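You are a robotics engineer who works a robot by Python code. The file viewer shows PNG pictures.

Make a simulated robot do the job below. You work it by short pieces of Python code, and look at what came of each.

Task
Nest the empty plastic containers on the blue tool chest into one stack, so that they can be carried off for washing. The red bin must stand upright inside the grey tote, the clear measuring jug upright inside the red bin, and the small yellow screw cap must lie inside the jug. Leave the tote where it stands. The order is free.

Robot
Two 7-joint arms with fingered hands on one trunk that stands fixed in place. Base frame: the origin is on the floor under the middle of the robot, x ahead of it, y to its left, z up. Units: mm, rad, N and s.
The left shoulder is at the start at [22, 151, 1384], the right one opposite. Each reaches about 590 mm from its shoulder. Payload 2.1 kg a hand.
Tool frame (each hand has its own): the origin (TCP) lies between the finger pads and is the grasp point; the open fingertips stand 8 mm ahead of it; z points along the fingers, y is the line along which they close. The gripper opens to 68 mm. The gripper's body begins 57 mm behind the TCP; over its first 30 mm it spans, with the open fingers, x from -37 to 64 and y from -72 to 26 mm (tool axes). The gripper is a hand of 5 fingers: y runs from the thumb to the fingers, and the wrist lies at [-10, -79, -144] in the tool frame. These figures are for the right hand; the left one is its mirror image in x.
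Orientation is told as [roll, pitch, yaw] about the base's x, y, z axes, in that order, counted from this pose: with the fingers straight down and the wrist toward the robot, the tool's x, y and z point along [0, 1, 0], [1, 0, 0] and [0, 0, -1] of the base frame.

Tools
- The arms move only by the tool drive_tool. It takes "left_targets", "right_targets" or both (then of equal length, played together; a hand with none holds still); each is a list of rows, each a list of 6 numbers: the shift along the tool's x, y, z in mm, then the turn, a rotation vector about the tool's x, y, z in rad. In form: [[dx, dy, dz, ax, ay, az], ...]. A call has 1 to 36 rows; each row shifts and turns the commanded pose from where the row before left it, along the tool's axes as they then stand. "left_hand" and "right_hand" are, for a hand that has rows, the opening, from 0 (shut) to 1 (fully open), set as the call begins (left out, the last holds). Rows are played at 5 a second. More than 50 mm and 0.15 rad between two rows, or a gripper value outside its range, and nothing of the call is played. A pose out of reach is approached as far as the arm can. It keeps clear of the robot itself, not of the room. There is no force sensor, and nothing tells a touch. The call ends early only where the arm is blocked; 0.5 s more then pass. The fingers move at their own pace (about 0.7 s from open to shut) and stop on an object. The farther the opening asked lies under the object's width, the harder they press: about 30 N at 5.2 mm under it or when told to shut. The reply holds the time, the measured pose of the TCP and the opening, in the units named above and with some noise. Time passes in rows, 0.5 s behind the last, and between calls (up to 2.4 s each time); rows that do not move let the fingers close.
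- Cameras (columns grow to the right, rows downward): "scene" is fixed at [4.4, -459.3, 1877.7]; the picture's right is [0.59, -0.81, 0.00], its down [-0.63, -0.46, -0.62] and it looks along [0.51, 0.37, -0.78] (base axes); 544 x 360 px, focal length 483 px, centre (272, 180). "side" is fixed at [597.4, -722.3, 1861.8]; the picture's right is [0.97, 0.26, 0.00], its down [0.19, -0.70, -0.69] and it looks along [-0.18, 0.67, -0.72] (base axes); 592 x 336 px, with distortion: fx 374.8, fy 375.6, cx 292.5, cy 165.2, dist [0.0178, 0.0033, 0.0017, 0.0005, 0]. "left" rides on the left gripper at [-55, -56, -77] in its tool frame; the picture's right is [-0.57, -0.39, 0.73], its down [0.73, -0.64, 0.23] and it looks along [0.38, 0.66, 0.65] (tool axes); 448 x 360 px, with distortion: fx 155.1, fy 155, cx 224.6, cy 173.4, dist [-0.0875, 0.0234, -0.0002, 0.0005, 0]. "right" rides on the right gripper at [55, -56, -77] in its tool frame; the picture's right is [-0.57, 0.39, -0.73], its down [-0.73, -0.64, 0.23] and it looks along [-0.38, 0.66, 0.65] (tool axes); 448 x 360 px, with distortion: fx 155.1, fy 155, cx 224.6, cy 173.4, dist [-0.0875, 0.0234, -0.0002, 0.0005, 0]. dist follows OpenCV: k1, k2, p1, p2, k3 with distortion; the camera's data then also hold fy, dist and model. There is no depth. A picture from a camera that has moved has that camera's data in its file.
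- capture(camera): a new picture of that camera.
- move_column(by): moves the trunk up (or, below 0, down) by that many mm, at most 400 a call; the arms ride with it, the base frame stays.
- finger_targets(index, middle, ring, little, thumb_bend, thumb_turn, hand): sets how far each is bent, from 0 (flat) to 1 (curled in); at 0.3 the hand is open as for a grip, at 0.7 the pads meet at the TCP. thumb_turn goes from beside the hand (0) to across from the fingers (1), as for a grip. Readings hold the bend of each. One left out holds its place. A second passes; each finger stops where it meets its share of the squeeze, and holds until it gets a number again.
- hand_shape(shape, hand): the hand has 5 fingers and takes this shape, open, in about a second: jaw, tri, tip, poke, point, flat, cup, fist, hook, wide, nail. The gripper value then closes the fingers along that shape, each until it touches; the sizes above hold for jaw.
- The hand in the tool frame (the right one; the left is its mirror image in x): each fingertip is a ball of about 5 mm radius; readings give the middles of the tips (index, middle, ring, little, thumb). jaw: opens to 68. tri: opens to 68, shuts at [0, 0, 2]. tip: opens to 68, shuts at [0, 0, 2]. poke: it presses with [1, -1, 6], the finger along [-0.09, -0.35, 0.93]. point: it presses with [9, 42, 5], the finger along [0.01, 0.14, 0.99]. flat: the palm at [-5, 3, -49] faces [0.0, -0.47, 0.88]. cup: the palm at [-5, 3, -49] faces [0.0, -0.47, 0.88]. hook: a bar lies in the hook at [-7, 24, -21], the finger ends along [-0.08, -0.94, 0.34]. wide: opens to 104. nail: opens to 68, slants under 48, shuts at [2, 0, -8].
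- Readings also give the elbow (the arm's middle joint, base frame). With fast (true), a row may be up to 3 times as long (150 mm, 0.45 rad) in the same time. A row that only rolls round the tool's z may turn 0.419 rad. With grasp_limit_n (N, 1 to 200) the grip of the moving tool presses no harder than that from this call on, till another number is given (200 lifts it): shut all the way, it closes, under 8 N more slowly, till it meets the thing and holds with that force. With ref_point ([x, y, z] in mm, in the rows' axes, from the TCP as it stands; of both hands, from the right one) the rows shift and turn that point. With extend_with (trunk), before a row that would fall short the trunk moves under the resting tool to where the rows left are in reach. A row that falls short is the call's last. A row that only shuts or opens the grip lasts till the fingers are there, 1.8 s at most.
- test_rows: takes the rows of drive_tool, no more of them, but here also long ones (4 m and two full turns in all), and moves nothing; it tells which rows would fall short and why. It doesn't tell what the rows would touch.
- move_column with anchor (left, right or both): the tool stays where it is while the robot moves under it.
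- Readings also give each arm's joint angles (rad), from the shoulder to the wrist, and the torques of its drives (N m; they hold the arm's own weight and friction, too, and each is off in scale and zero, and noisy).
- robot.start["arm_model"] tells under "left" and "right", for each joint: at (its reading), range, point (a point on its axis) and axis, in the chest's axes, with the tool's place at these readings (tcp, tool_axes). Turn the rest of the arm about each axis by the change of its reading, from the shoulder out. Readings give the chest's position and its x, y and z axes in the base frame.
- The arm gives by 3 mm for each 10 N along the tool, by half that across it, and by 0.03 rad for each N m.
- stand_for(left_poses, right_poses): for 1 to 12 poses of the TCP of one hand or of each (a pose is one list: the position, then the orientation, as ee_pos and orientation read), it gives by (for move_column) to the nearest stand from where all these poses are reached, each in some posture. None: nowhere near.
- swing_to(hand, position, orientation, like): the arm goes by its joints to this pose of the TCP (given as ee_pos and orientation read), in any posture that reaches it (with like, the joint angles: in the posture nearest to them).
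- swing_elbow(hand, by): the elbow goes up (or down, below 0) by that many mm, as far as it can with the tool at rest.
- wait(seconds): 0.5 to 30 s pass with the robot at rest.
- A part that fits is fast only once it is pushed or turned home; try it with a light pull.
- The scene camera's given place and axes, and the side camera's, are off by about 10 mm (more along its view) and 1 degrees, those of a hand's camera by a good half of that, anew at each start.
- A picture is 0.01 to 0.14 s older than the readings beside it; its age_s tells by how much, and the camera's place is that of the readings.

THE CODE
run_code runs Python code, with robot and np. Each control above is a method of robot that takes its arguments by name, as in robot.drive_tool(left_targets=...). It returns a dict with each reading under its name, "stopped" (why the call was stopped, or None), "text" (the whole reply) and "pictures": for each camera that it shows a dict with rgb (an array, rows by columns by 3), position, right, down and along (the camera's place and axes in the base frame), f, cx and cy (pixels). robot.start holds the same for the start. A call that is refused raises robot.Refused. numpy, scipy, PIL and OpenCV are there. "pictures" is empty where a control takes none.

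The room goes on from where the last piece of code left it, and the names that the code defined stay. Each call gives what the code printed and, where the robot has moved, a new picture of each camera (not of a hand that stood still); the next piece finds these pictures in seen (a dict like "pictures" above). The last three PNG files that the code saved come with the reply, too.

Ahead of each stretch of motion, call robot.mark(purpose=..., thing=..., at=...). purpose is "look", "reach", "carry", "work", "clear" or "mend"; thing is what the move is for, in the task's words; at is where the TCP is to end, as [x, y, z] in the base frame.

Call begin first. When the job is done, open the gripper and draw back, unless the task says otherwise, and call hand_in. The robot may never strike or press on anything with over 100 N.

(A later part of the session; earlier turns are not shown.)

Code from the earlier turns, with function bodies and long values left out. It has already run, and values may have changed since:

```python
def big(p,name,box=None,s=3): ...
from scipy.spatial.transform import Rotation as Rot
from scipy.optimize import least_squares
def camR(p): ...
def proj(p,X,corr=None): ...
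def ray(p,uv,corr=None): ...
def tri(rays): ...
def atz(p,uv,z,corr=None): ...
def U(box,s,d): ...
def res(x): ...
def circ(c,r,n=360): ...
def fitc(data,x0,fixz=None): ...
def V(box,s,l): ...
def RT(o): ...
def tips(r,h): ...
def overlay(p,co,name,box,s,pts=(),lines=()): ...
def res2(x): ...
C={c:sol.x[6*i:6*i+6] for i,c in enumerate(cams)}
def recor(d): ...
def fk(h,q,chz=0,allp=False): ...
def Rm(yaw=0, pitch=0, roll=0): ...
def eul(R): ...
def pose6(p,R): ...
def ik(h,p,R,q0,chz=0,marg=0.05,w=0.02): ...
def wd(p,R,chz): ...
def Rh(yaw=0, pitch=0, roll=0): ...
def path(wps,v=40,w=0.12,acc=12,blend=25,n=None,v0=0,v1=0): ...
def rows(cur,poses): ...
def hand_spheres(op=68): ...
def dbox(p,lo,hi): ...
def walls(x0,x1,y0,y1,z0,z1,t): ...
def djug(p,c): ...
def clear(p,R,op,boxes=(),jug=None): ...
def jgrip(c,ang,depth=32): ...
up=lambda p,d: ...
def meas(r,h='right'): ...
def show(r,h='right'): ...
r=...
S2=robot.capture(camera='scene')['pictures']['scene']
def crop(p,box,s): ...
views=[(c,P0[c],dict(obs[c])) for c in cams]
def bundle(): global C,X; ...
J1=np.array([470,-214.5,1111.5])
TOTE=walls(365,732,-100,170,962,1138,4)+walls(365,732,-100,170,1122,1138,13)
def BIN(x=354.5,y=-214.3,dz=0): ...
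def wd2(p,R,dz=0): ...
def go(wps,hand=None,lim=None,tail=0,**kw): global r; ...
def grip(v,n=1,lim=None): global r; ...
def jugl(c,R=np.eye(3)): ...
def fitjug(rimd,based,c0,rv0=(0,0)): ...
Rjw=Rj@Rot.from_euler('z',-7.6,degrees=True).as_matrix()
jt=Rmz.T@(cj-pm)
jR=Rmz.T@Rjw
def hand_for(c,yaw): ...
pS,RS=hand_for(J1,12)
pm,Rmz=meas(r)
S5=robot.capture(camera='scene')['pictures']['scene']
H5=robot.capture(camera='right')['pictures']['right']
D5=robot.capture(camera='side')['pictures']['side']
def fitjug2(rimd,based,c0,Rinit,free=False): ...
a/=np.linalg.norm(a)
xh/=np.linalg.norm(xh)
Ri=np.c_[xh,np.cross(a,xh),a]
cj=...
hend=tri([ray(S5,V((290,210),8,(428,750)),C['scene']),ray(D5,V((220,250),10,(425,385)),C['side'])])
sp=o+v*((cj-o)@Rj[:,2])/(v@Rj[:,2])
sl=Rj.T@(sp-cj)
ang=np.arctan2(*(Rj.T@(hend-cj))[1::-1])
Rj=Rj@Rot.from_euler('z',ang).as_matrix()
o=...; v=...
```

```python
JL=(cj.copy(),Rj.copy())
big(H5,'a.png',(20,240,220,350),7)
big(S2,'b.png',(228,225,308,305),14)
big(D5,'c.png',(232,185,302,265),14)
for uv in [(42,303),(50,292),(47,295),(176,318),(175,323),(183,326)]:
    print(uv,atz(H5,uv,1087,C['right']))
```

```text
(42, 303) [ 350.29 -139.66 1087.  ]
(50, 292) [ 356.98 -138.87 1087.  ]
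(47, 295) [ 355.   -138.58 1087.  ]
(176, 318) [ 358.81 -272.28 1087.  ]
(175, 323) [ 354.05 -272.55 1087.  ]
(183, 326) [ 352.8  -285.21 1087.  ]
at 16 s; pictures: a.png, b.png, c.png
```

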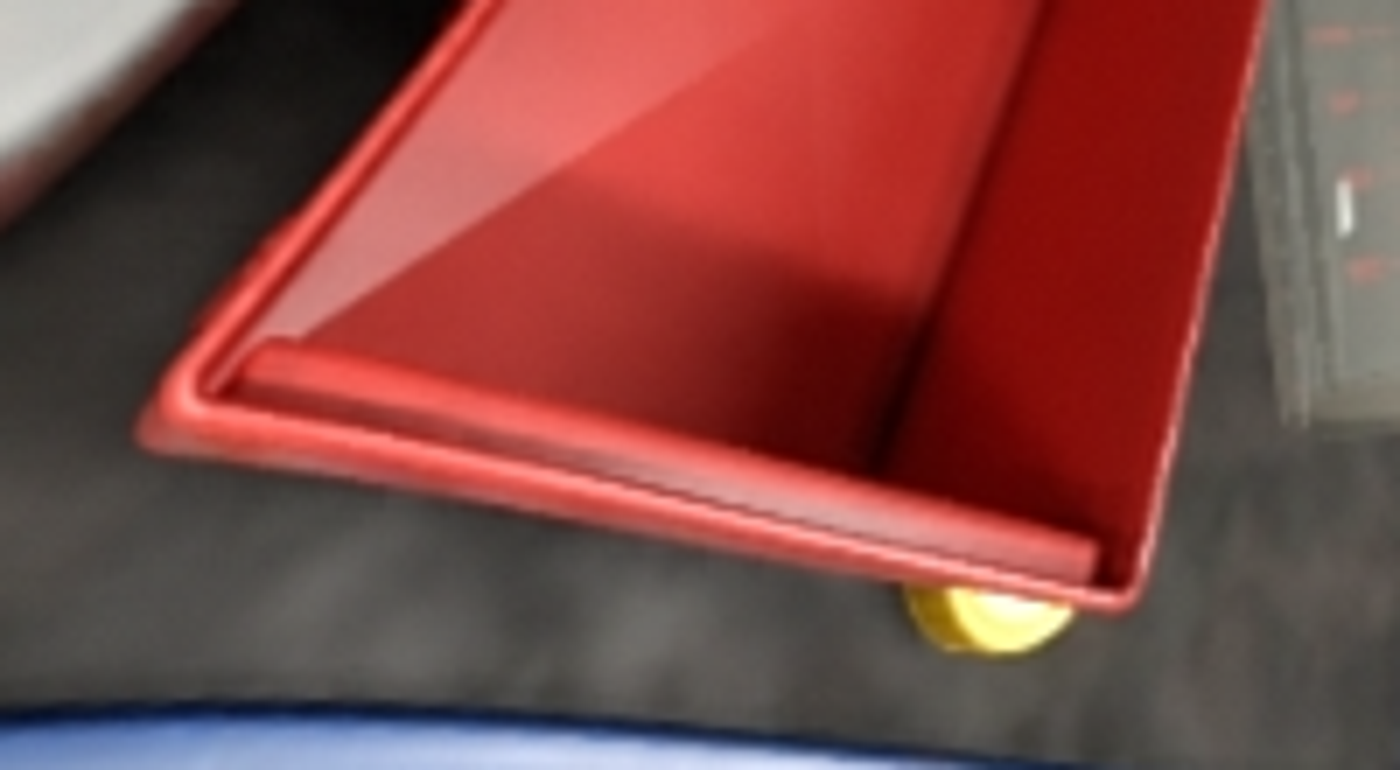

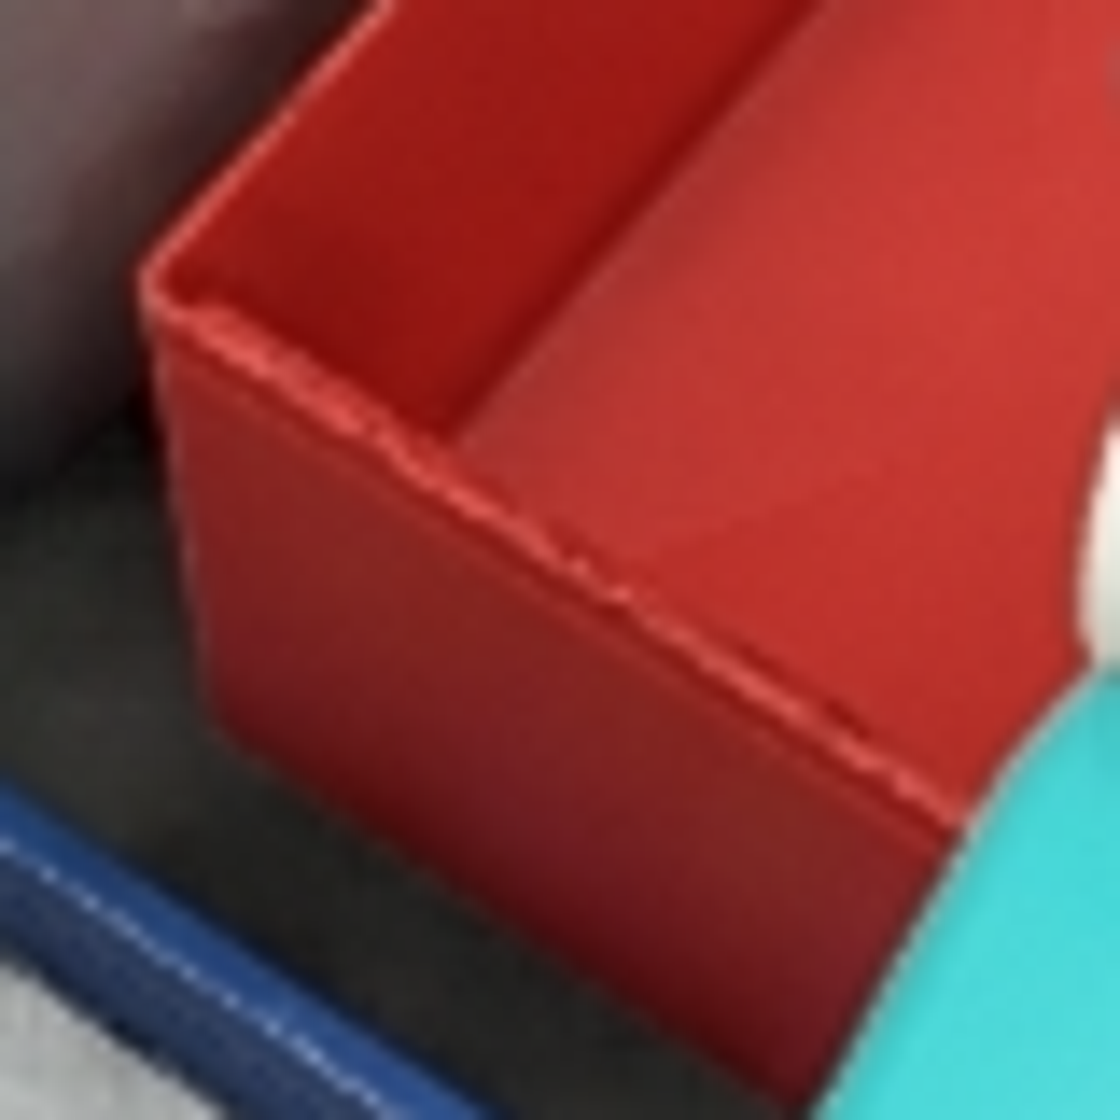

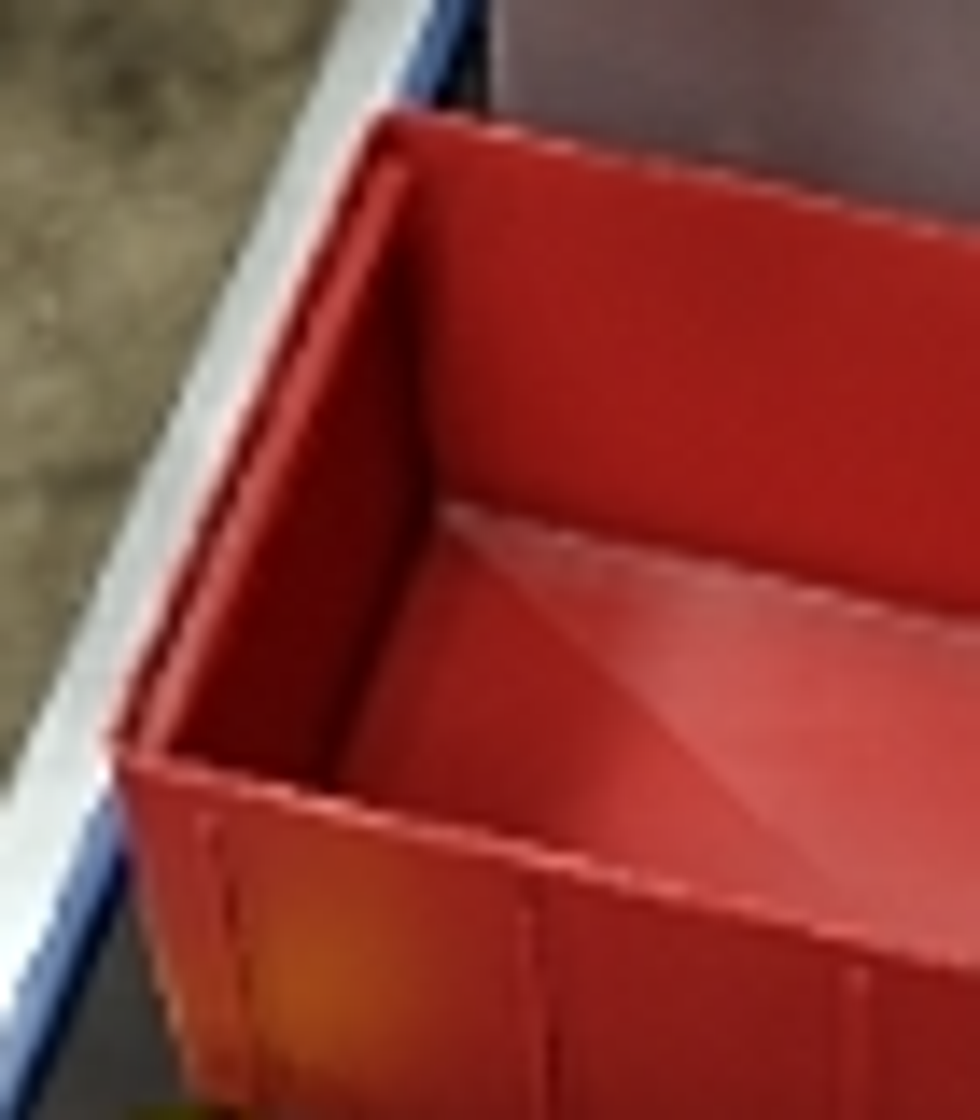

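```python
BG=np.array([355.5,-214,1051.]); RB=Rh(0,3,0)
robot.mark(purpose='reach',thing='red bin',at=[float(a) for a in BG])
r=robot.hand_shape(shape='tri',hand='right'); show(r)
go([(up(BG,100),RB),(up(BG,58),RB)],hand=0.6,v=36,acc=10,blend=35)
H6=robot.capture(camera='right')['pictures']['right']; S6=robot.capture(camera='scene')['pictures']['scene']; D6=robot.capture(camera='side')['pictures']['side']
def binl(o=(354.5,-214.3,1087),R=np.eye(3)):
    o=np.array(o,float); Ls=[]
    def seg(a,b): return np.linspace(a,b,15)@R.T+o
    for z in (0,-123):
        c=[(0,-71.5,z),(229,-71.5,z),(229,71.5,z),(0,71.5,z)]
        Ls+=[seg(c[i],c[(i+1)%4]) for i in range(4)]
    return Ls
overlay(H6,C['right'],'a.png',(0,0,330,360),3,tips(r,'right'),binl())
overlay(D6,C['side'],'b.png',(190,140,360,300),6,tips(r,'right'),binl())
```

```text
t 17.5 stopped None pos [419.7, -192.4, 1236.5] ori [  9.34 -15.47  -9.45] open 65.1
 cmd [ 418.86 -192.92 1238.08] [  9.38 -15.48  -9.49] q [1.203, 0.866, -0.597, 1.883, 0.84, -1.557, 0.817] elbow [177.5, -307.3, 1222.1] chest [11.6, 1.3, 1264.8]
 tips [[6.1, 35.8, 2.5], [-5.7, 34.8, 4.5], [-16.1, -7.2, -34.7], [-24.3, -7.5, -37.3], [1.9, -33.6, 2.5]] bend [0.33, 0.33, 0.94, 0.93, 0.33, 0.97] tau [5.0, 1.09, 1.94, 0.47, -0.15, 0.22, 0.02]
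8 rows
t 19.7 stopped None pos [353.9, -212.6, 1106.7] ori [-0.29 -3.09 -0.23] open 40.6
 cmd [ 355.5 -214.  1109. ] [-0. -3.  0.] q [0.742, 1.164, -0.648, 2.133, 0.866, -1.319, 0.796] elbow [107.2, -344.5, 1202.8] chest [11.0, 0.4, 1266.6]
 tips [[5.9, 25.3, 2.9], [-6.4, 24.7, 1.4], [-16.0, -5.1, -36.4], [-24.5, -4.3, -40.7], [0.0, -23.9, 2.2]] bend [0.46, 0.47, 0.95, 0.96, 0.46, 1.0] tau [3.33, 2.63, 2.46, 0.59, -0.06, 0.22, 0.04]
at 20 s; pictures: scene, right, side, a.png, b.png
```

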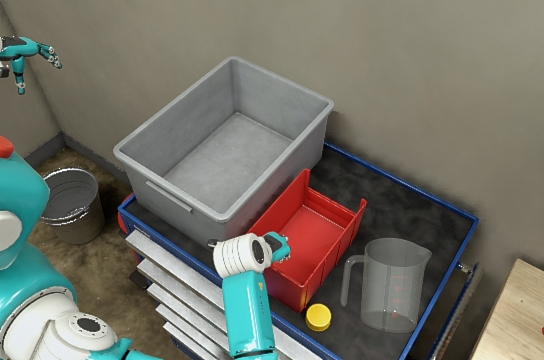

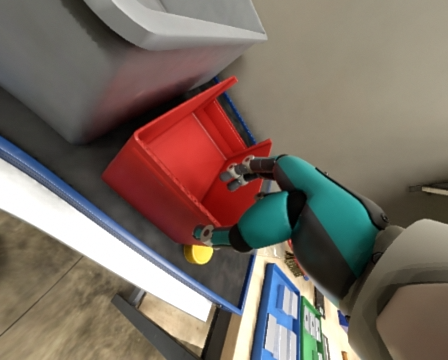

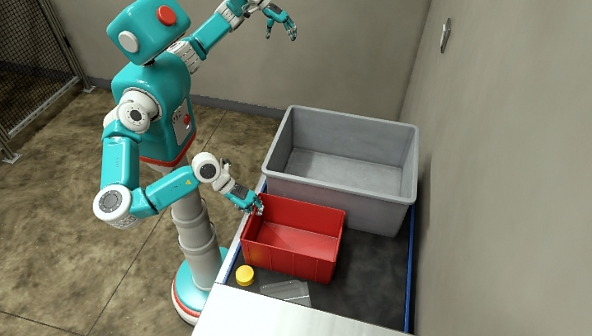

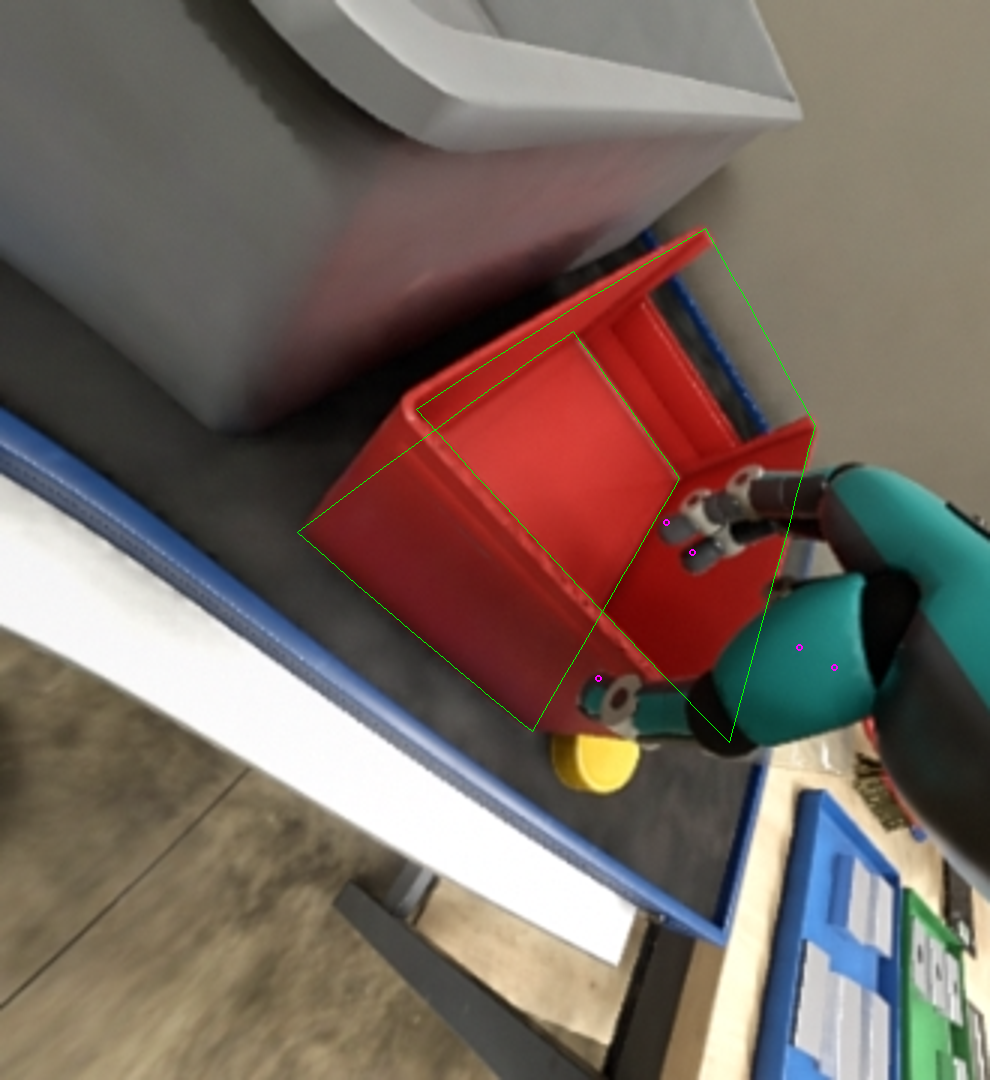

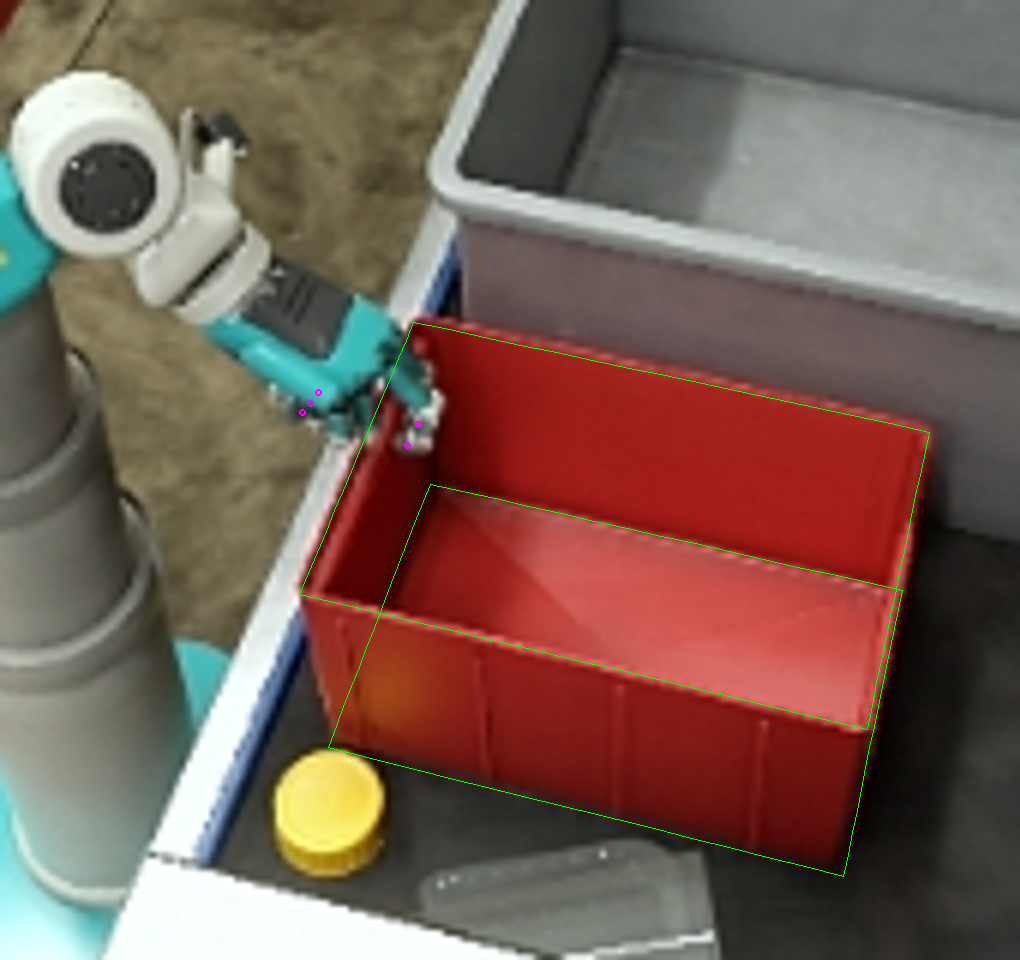

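```python
views.append(('right',H6,U((0,0),3,dict(bNL=(409,402),bFL=(702,232),bFR=(812,423),cNR=(722,936),tFR=(790,100)))))
views.append(('right',H5,U((20,240),7,dict(bNL=(188,398),bNR=(1135,600)))))
bundle()
r=robot.finger_targets(ring=0.44,little=0.44,hand='right'); show(r)
```

```text
scene [3.91 9.19 9.95] [-0.31 -0.36  0.27]
side [ 3.41  0.55 -1.35] [0.42 0.02 0.17]
right [ -0.4   -0.15 -10.72] [ 0.24 -0.57  0.47]
left [-0.98  0.88 -6.86] [0.07 0.92 0.25]
bFL [ 584.75 -143.58 1084.99] [0.3, 0.9, 0.5, 0.6, 0.3, 1.2]
bFR [ 585.32 -284.84 1084.73] [0.8, 0.5, 1.2, 0.0, 0.7, 2.0, 0.7]
bNL [ 354.75 -141.38 1084.98] [1.0, 0.7, 0.5, 0.8, 0.8, 0.5, 0.9]
bNR [ 354.55 -285.87 1085.21] [1.6, 0.9, 0.9, 1.0, 0.2]
bNRb [ 356.93 -285.37  971.83] [0.1, 0.4, 0.6]
bfFL [ 579.62 -146.36  966.44] [0.2, 0.5, 0.2]
cFR [ 775.84 -484.11  970.27] [0.3, 0.6, 0.5, 0.4, 0.6]
cNL [321.86 184.17 970.34] [0.6, 0.6, 0.4]
cNR [ 326.2  -484.36  970.51] [0.9, 0.2, 0.4, 0.9]
cap [ 370.29 -318.74  980.33] [0.0, 0.6, 0.3, 0.4, 0.3]
fFL [732.07 171.76 966.61] [1.0, 0.3, 0.8, 0.3]
tFL [ 731.25  171.9  1136.6 ] [0.1, 0.1, 0.1, 0.6]
tFR [ 733.6   -99.28 1137.49] [0.3, 1.5, 0.8, 0.2, 1.5, 1.5, 0.1]
tNL [ 365.72  171.45 1137.42] [0.4, 0.6, 0.5, 0.7]
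tNR [ 366.13  -99.3  1137.91] [0.3, 1.8, 1.5, 0.5]
t 21.0 stopped None pos [353.6, -212.7, 1106.9] ori [-0.29 -3.09 -0.23] open 35.9
 cmd [ 355.5 -214.  1109. ] [-0. -3.  0.] q [0.742, 1.166, -0.648, 2.135, 0.866, -1.318, 0.796] elbow [108.8, -345.4, 1203.6] chest [10.9, 0.4, 1266.6]
 tips [[5.9, 25.3, 2.9], [-6.4, 24.7, 1.4], [-17.2, 16.8, -6.4], [-25.4, 4.4, -15.6], [0.2, -25.8, 2.1]] bend [0.46, 0.47, 0.6, 0.74, 0.47, 1.0] tau [3.55, 2.54, 2.27, 0.53, -0.14, 0.16, 0.02]
at 21 s; pictures: scene, right, side
```

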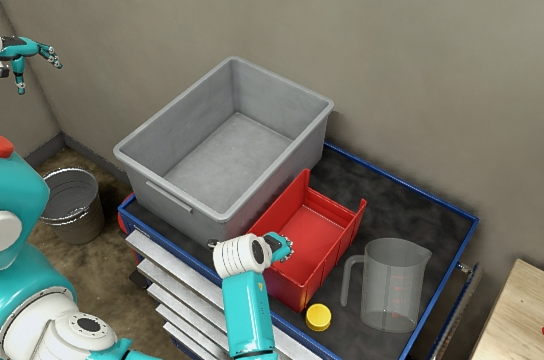

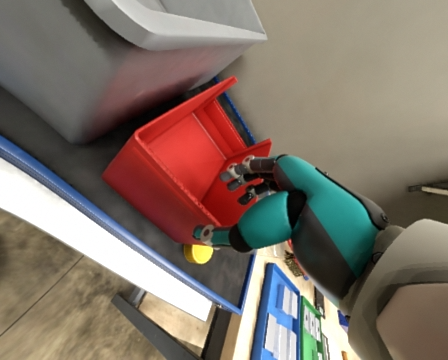

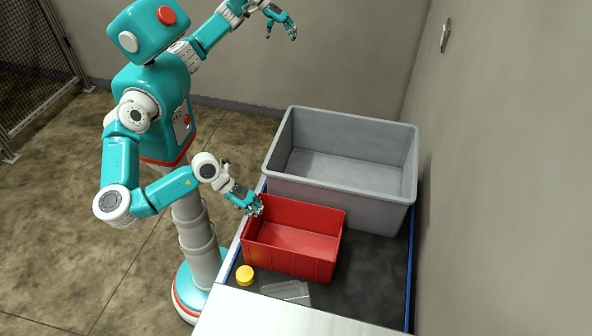

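```python
r=robot.wait(seconds=0.5); show(r); print(r['right_shape'])
big(robot.capture(camera='right')['pictures']['right'],'a.png',(170,130,330,280),7)
```

```text
t 21.5 stopped None pos [353.6, -212.7, 1106.9] ori [-0.29 -3.09 -0.23] open 35.9
 cmd [ 355.5 -214.  1109. ] [-0. -3.  0.] q [0.742, 1.166, -0.648, 2.135, 0.866, -1.318, 0.796] elbow [108.8, -345.4, 1203.6] chest [10.9, 0.4, 1266.6]
 tips [[5.9, 25.3, 2.9], [-6.4, 24.7, 1.4], [-18.1, 25.6, -0.7], [-25.5, 11.2, -9.5], [0.2, -25.8, 2.1]] bend [0.46, 0.47, 0.45, 0.65, 0.47, 1.0] tau [3.49, 2.56, 2.26, 0.53, -0.14, 0.17, 0.02]
fingers
at 22 s; pictures: scene, side, a.png
```

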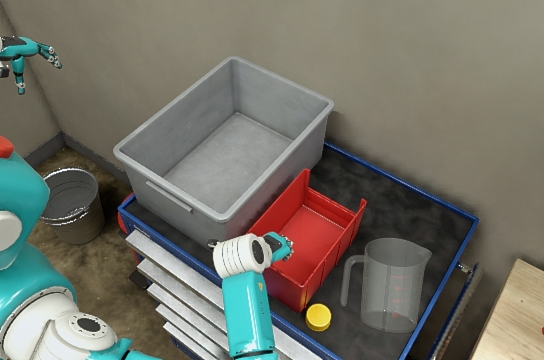

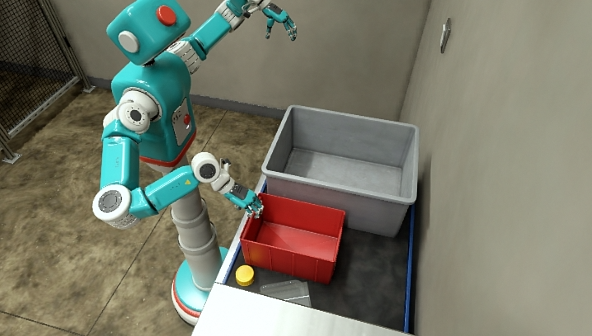

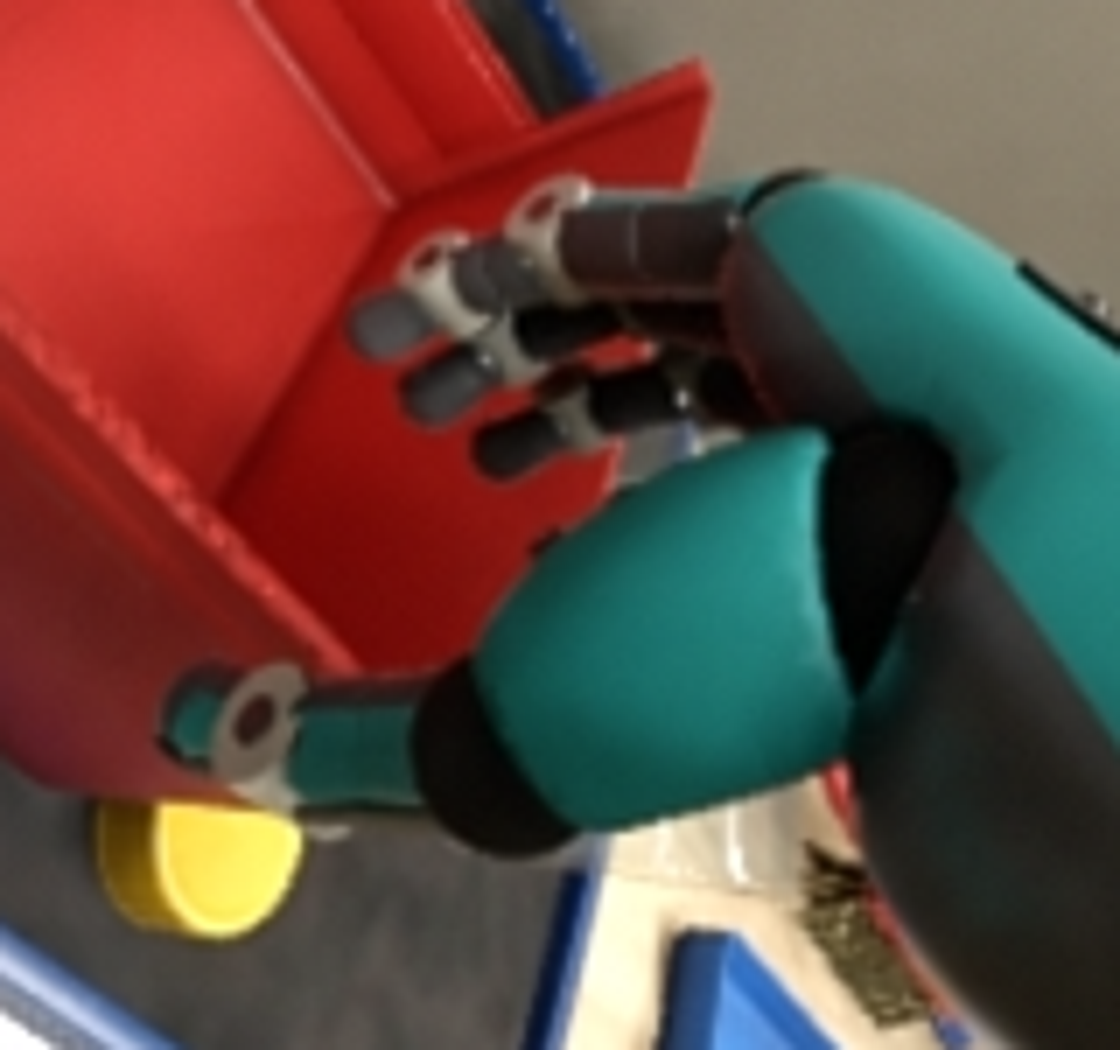

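```python
r=robot.wait(seconds=0.5); print(r['right_fingertips'])
if r['right_fingertips'][3][1]>19:
    BG=np.array([356.5,-214,1051.])
    go([(BG,RB)],v=25,acc=9)
    H7=robot.capture(camera='right')['pictures']['right']; D7=robot.capture(camera='side')['pictures']['side']
    overlay(H7,C['right'],'a.png',(40,0,330,360),4,tips(r,'right'),binl((354.7,-213.7,1086)))
    overlay(D7,C['side'],'b.png',(190,140,360,300),6,tips(r,'right'),binl((354.7,-213.7,1086)))
```

```text
[[5.9, 25.3, 2.9], [-6.4, 24.7, 1.4], [-17.8, 27.9, 0.0], [-27.0, 22.1, -7.3], [0.2, -25.8, 2.1]]
5 rows
t 23.6 stopped None pos [356.4, -214.9, 1049.5] ori [-0.29 -3.09 -0.23] open 36.1
 cmd [ 356.5 -214.  1051. ] [ 0. -3.  0.] q [0.583, 1.131, -0.71, 2.053, 0.693, -1.138, 0.824] elbow [101.7, -341.3, 1184.4] chest [10.8, 0.4, 1266.6]
 tips [[5.9, 25.3, 2.9], [-6.4, 24.7, 1.4], [-17.8, 27.9, 0.0], [-28.8, 28.5, -7.6], [0.2, -25.8, 2.1]] bend [0.46, 0.47, 0.44, 0.44, 0.46, 1.0] tau [3.99, 2.39, 2.32, 0.58, -0.07, 0.21, -0.03]
at 24 s; pictures: scene, right, side, a.png, b.png
```

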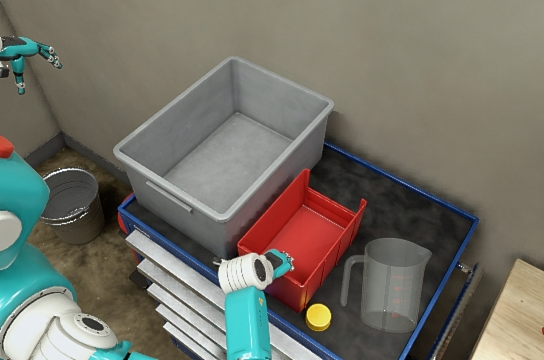

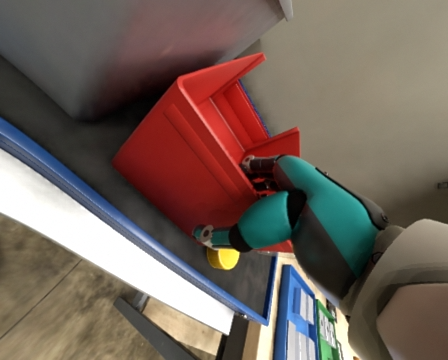

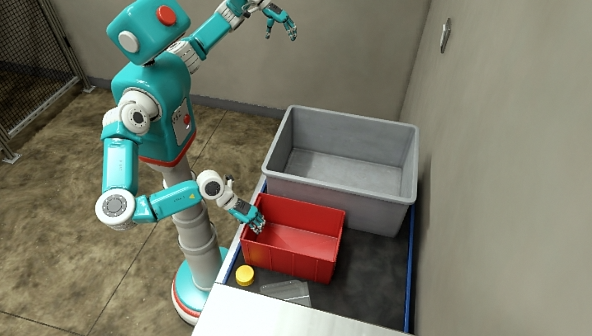

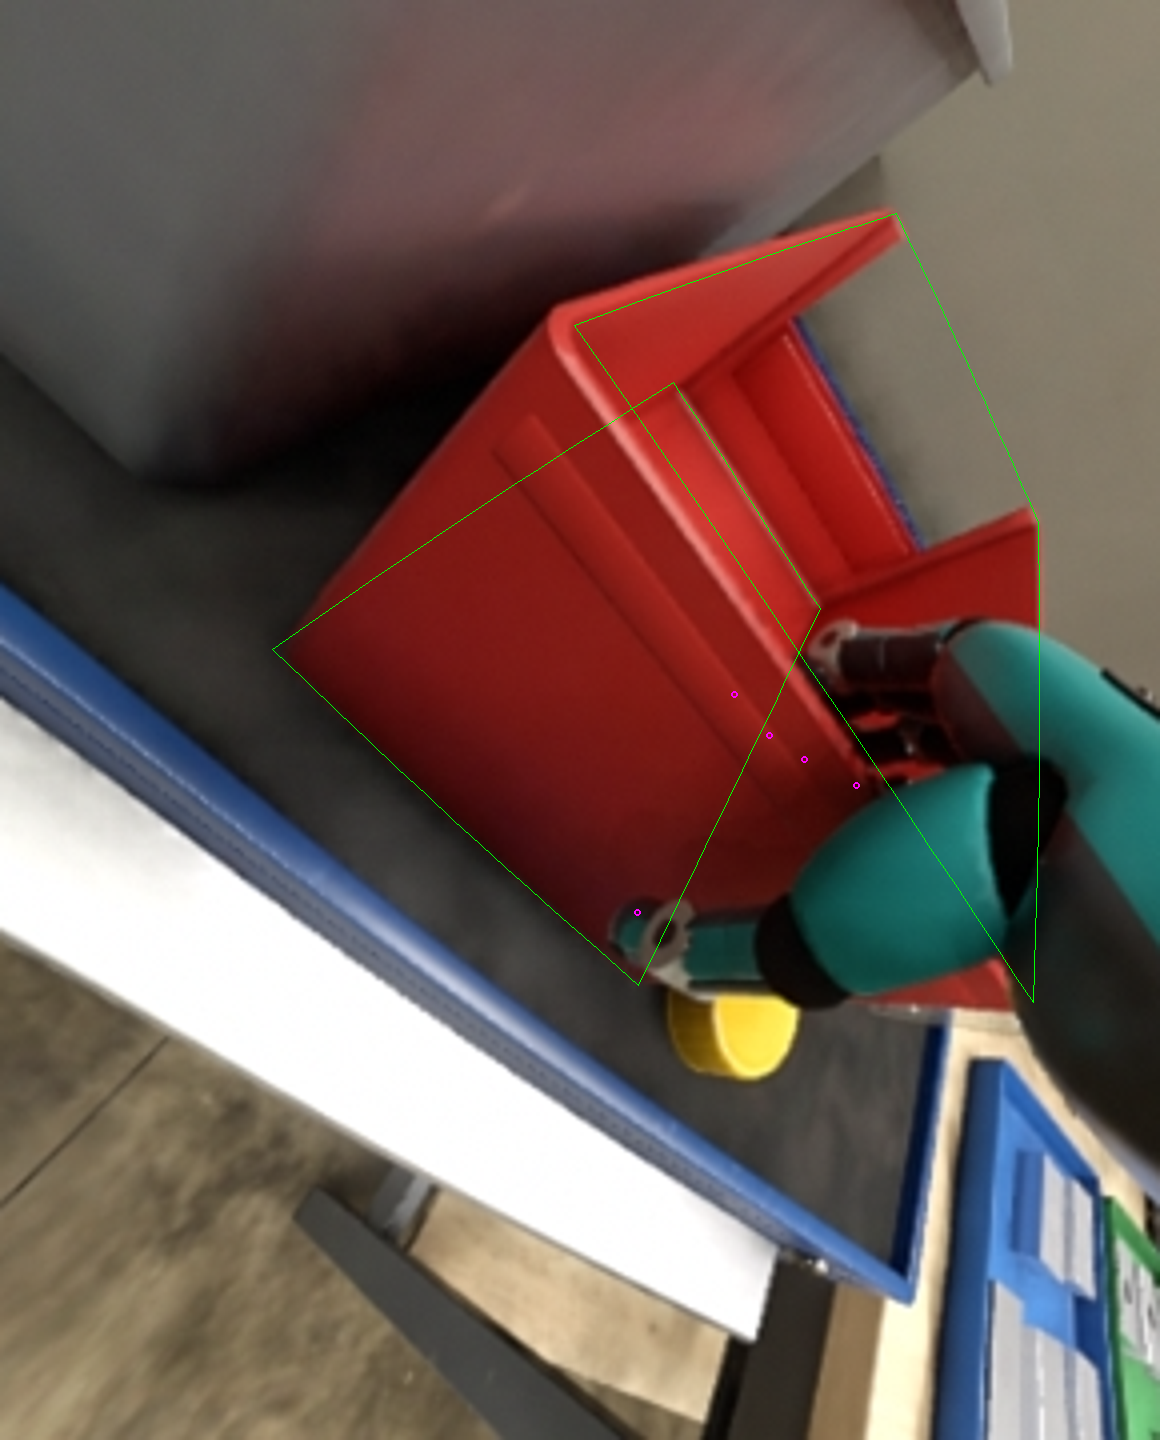

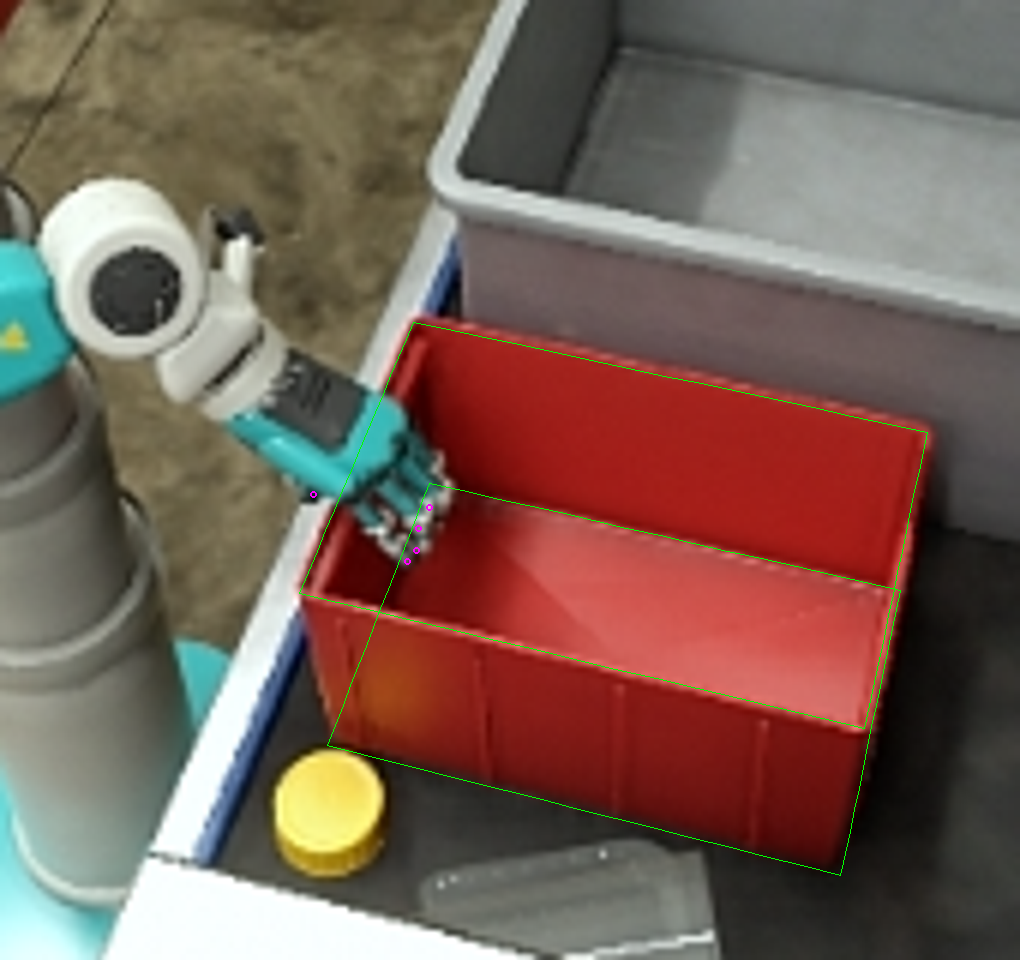

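```python
r=robot.finger_targets(index=0.72,middle=0.72,thumb_bend=0.72,hand='right'); show(r)
r=robot.wait(seconds=0.5); show(r)
H8=robot.capture(camera='right')['pictures']['right']; D8=robot.capture(camera='side')['pictures']['side']
overlay(H8,C['right'],'a.png',(40,0,330,360),4,tips(r,'right'),binl((354.7,-213.7,1086)))
overlay(D8,C['side'],'b.png',(190,140,360,300),6,tips(r,'right'),binl((354.7,-213.7,1086)))
```

```text
t 24.8 stopped None pos [356.7, -214.8, 1049.5] ori [-0.17 -3.09 -0.11] open 0.2
 cmd [ 356.5 -214.  1051. ] [ 0. -3.  0.] q [0.583, 1.131, -0.71, 2.053, 0.695, -1.138, 0.824] elbow [101.7, -341.3, 1184.4] chest [11.2, 0.4, 1266.6]
 tips [[4.8, 2.0, 0.7], [-6.5, 3.0, -0.2], [-17.8, 27.9, 0.0], [-28.8, 28.5, -7.6], [0.6, -6.6, 2.4]] bend [0.71, 0.72, 0.44, 0.44, 0.7, 1.0] tau [3.34, 3.01, 2.43, 0.93, -0.17, 0.18, 0.03]
t 25.3 stopped None pos [356.6, -214.9, 1049.2] ori [-0.17 -3.09 -0.11] open 0.2
 cmd [ 356.5 -214.  1051. ] [ 0. -3.  0.] q [0.583, 1.131, -0.71, 2.053, 0.693, -1.136, 0.824] elbow [101.7, -341.3, 1184.4] chest [11.3, 0.3, 1266.6]
 tips [[2.0, 0.7, -0.3], [-9.5, 1.6, 0.0], [-17.8, 27.9, 0.0], [-28.8, 28.5, -7.6], [0.2, -6.5, 1.3]] bend [0.72, 0.72, 0.44, 0.44, 0.65, 1.0] tau [4.23, 3.04, 2.87, 0.96, -0.25, 0.23, 0.03]
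at 25 s; pictures: scene, right, side, a.png, b.png
```

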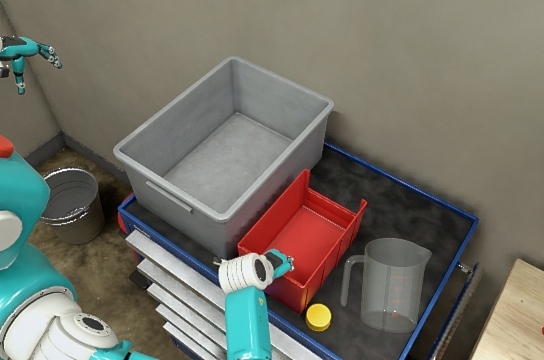

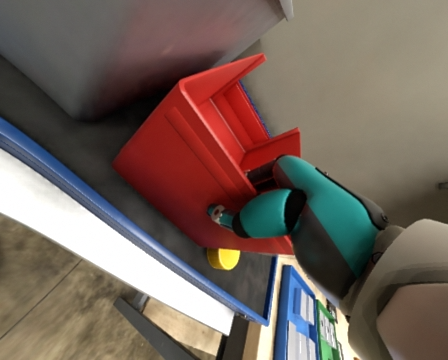

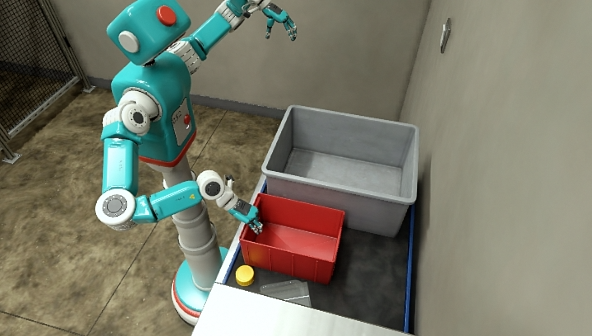

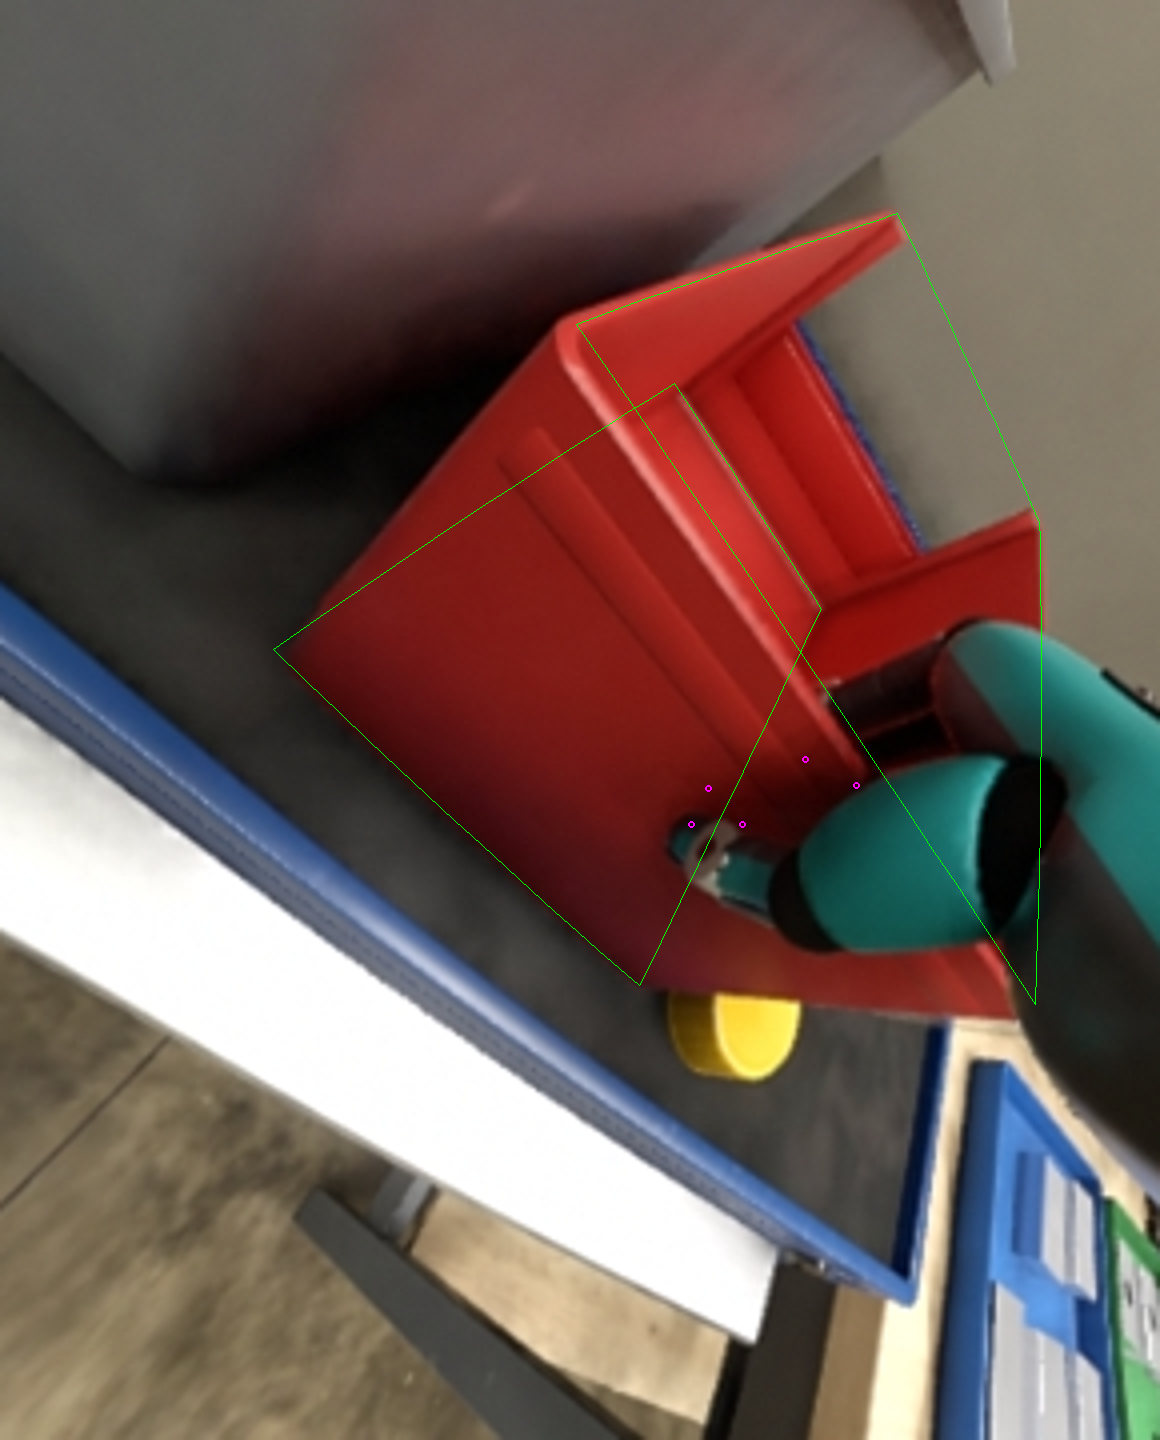

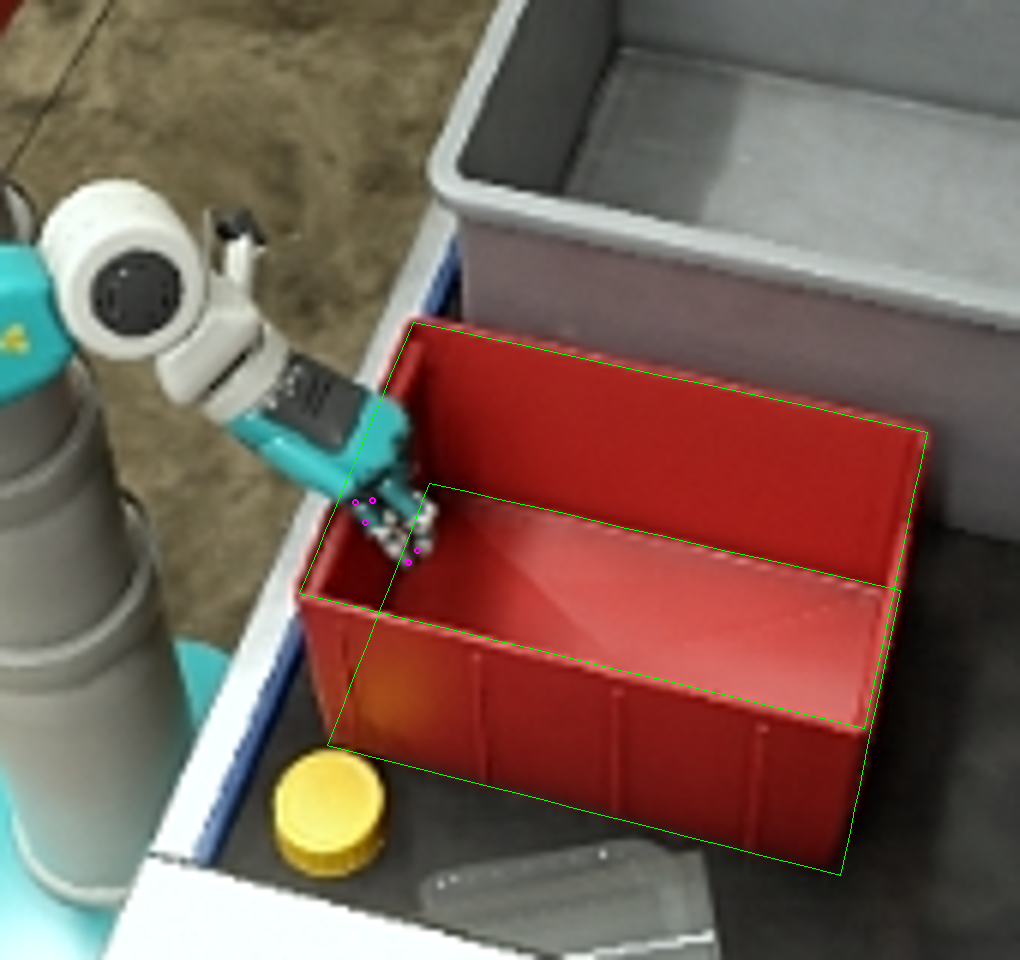

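```python
BS=np.array([450,-15,1054.])
robot.mark(purpose='carry',thing='red bin',at=[float(a) for a in BS])
go([(BG+[0,3,28],Rh(0,5,0))],v=12,acc=5)
H9=robot.capture(camera='right')['pictures']['right']; D9=robot.capture(camera='side')['pictures']['side']
overlay(H9,C['right'],'a.png',(40,0,330,360),3,tips(r,'right'),binl((354.7,-211,1114)))
overlay(D9,C['side'],'b.png',(190,140,360,300),6,tips(r,'right'),binl((354.7,-211,1114)))
```

```text
5 rows
t 26.7 stopped None pos [356.2, -211.2, 1077.8] ori [ 0.   -4.64  0.17] open 0.2
 cmd [ 356.5 -211.  1079. ] [ 0. -5.  0.] q [0.635, 1.154, -0.672, 2.121, 0.74, -1.206, 0.834] elbow [102.1, -345.1, 1193.9] chest [11.3, 0.3, 1266.6]
 tips [[2.0, 2.2, 0.0], [-9.5, 1.6, 0.0], [-17.8, 27.9, 0.0], [-28.8, 28.5, -7.6], [0.2, -6.5, 1.3]] bend [0.72, 0.72, 0.44, 0.44, 0.65, 1.0] tau [4.43, 2.56, 2.97, 0.99, -0.26, 0.25, 0.02]
at 27 s; pictures: scene, right, side, a.png, b.png
```

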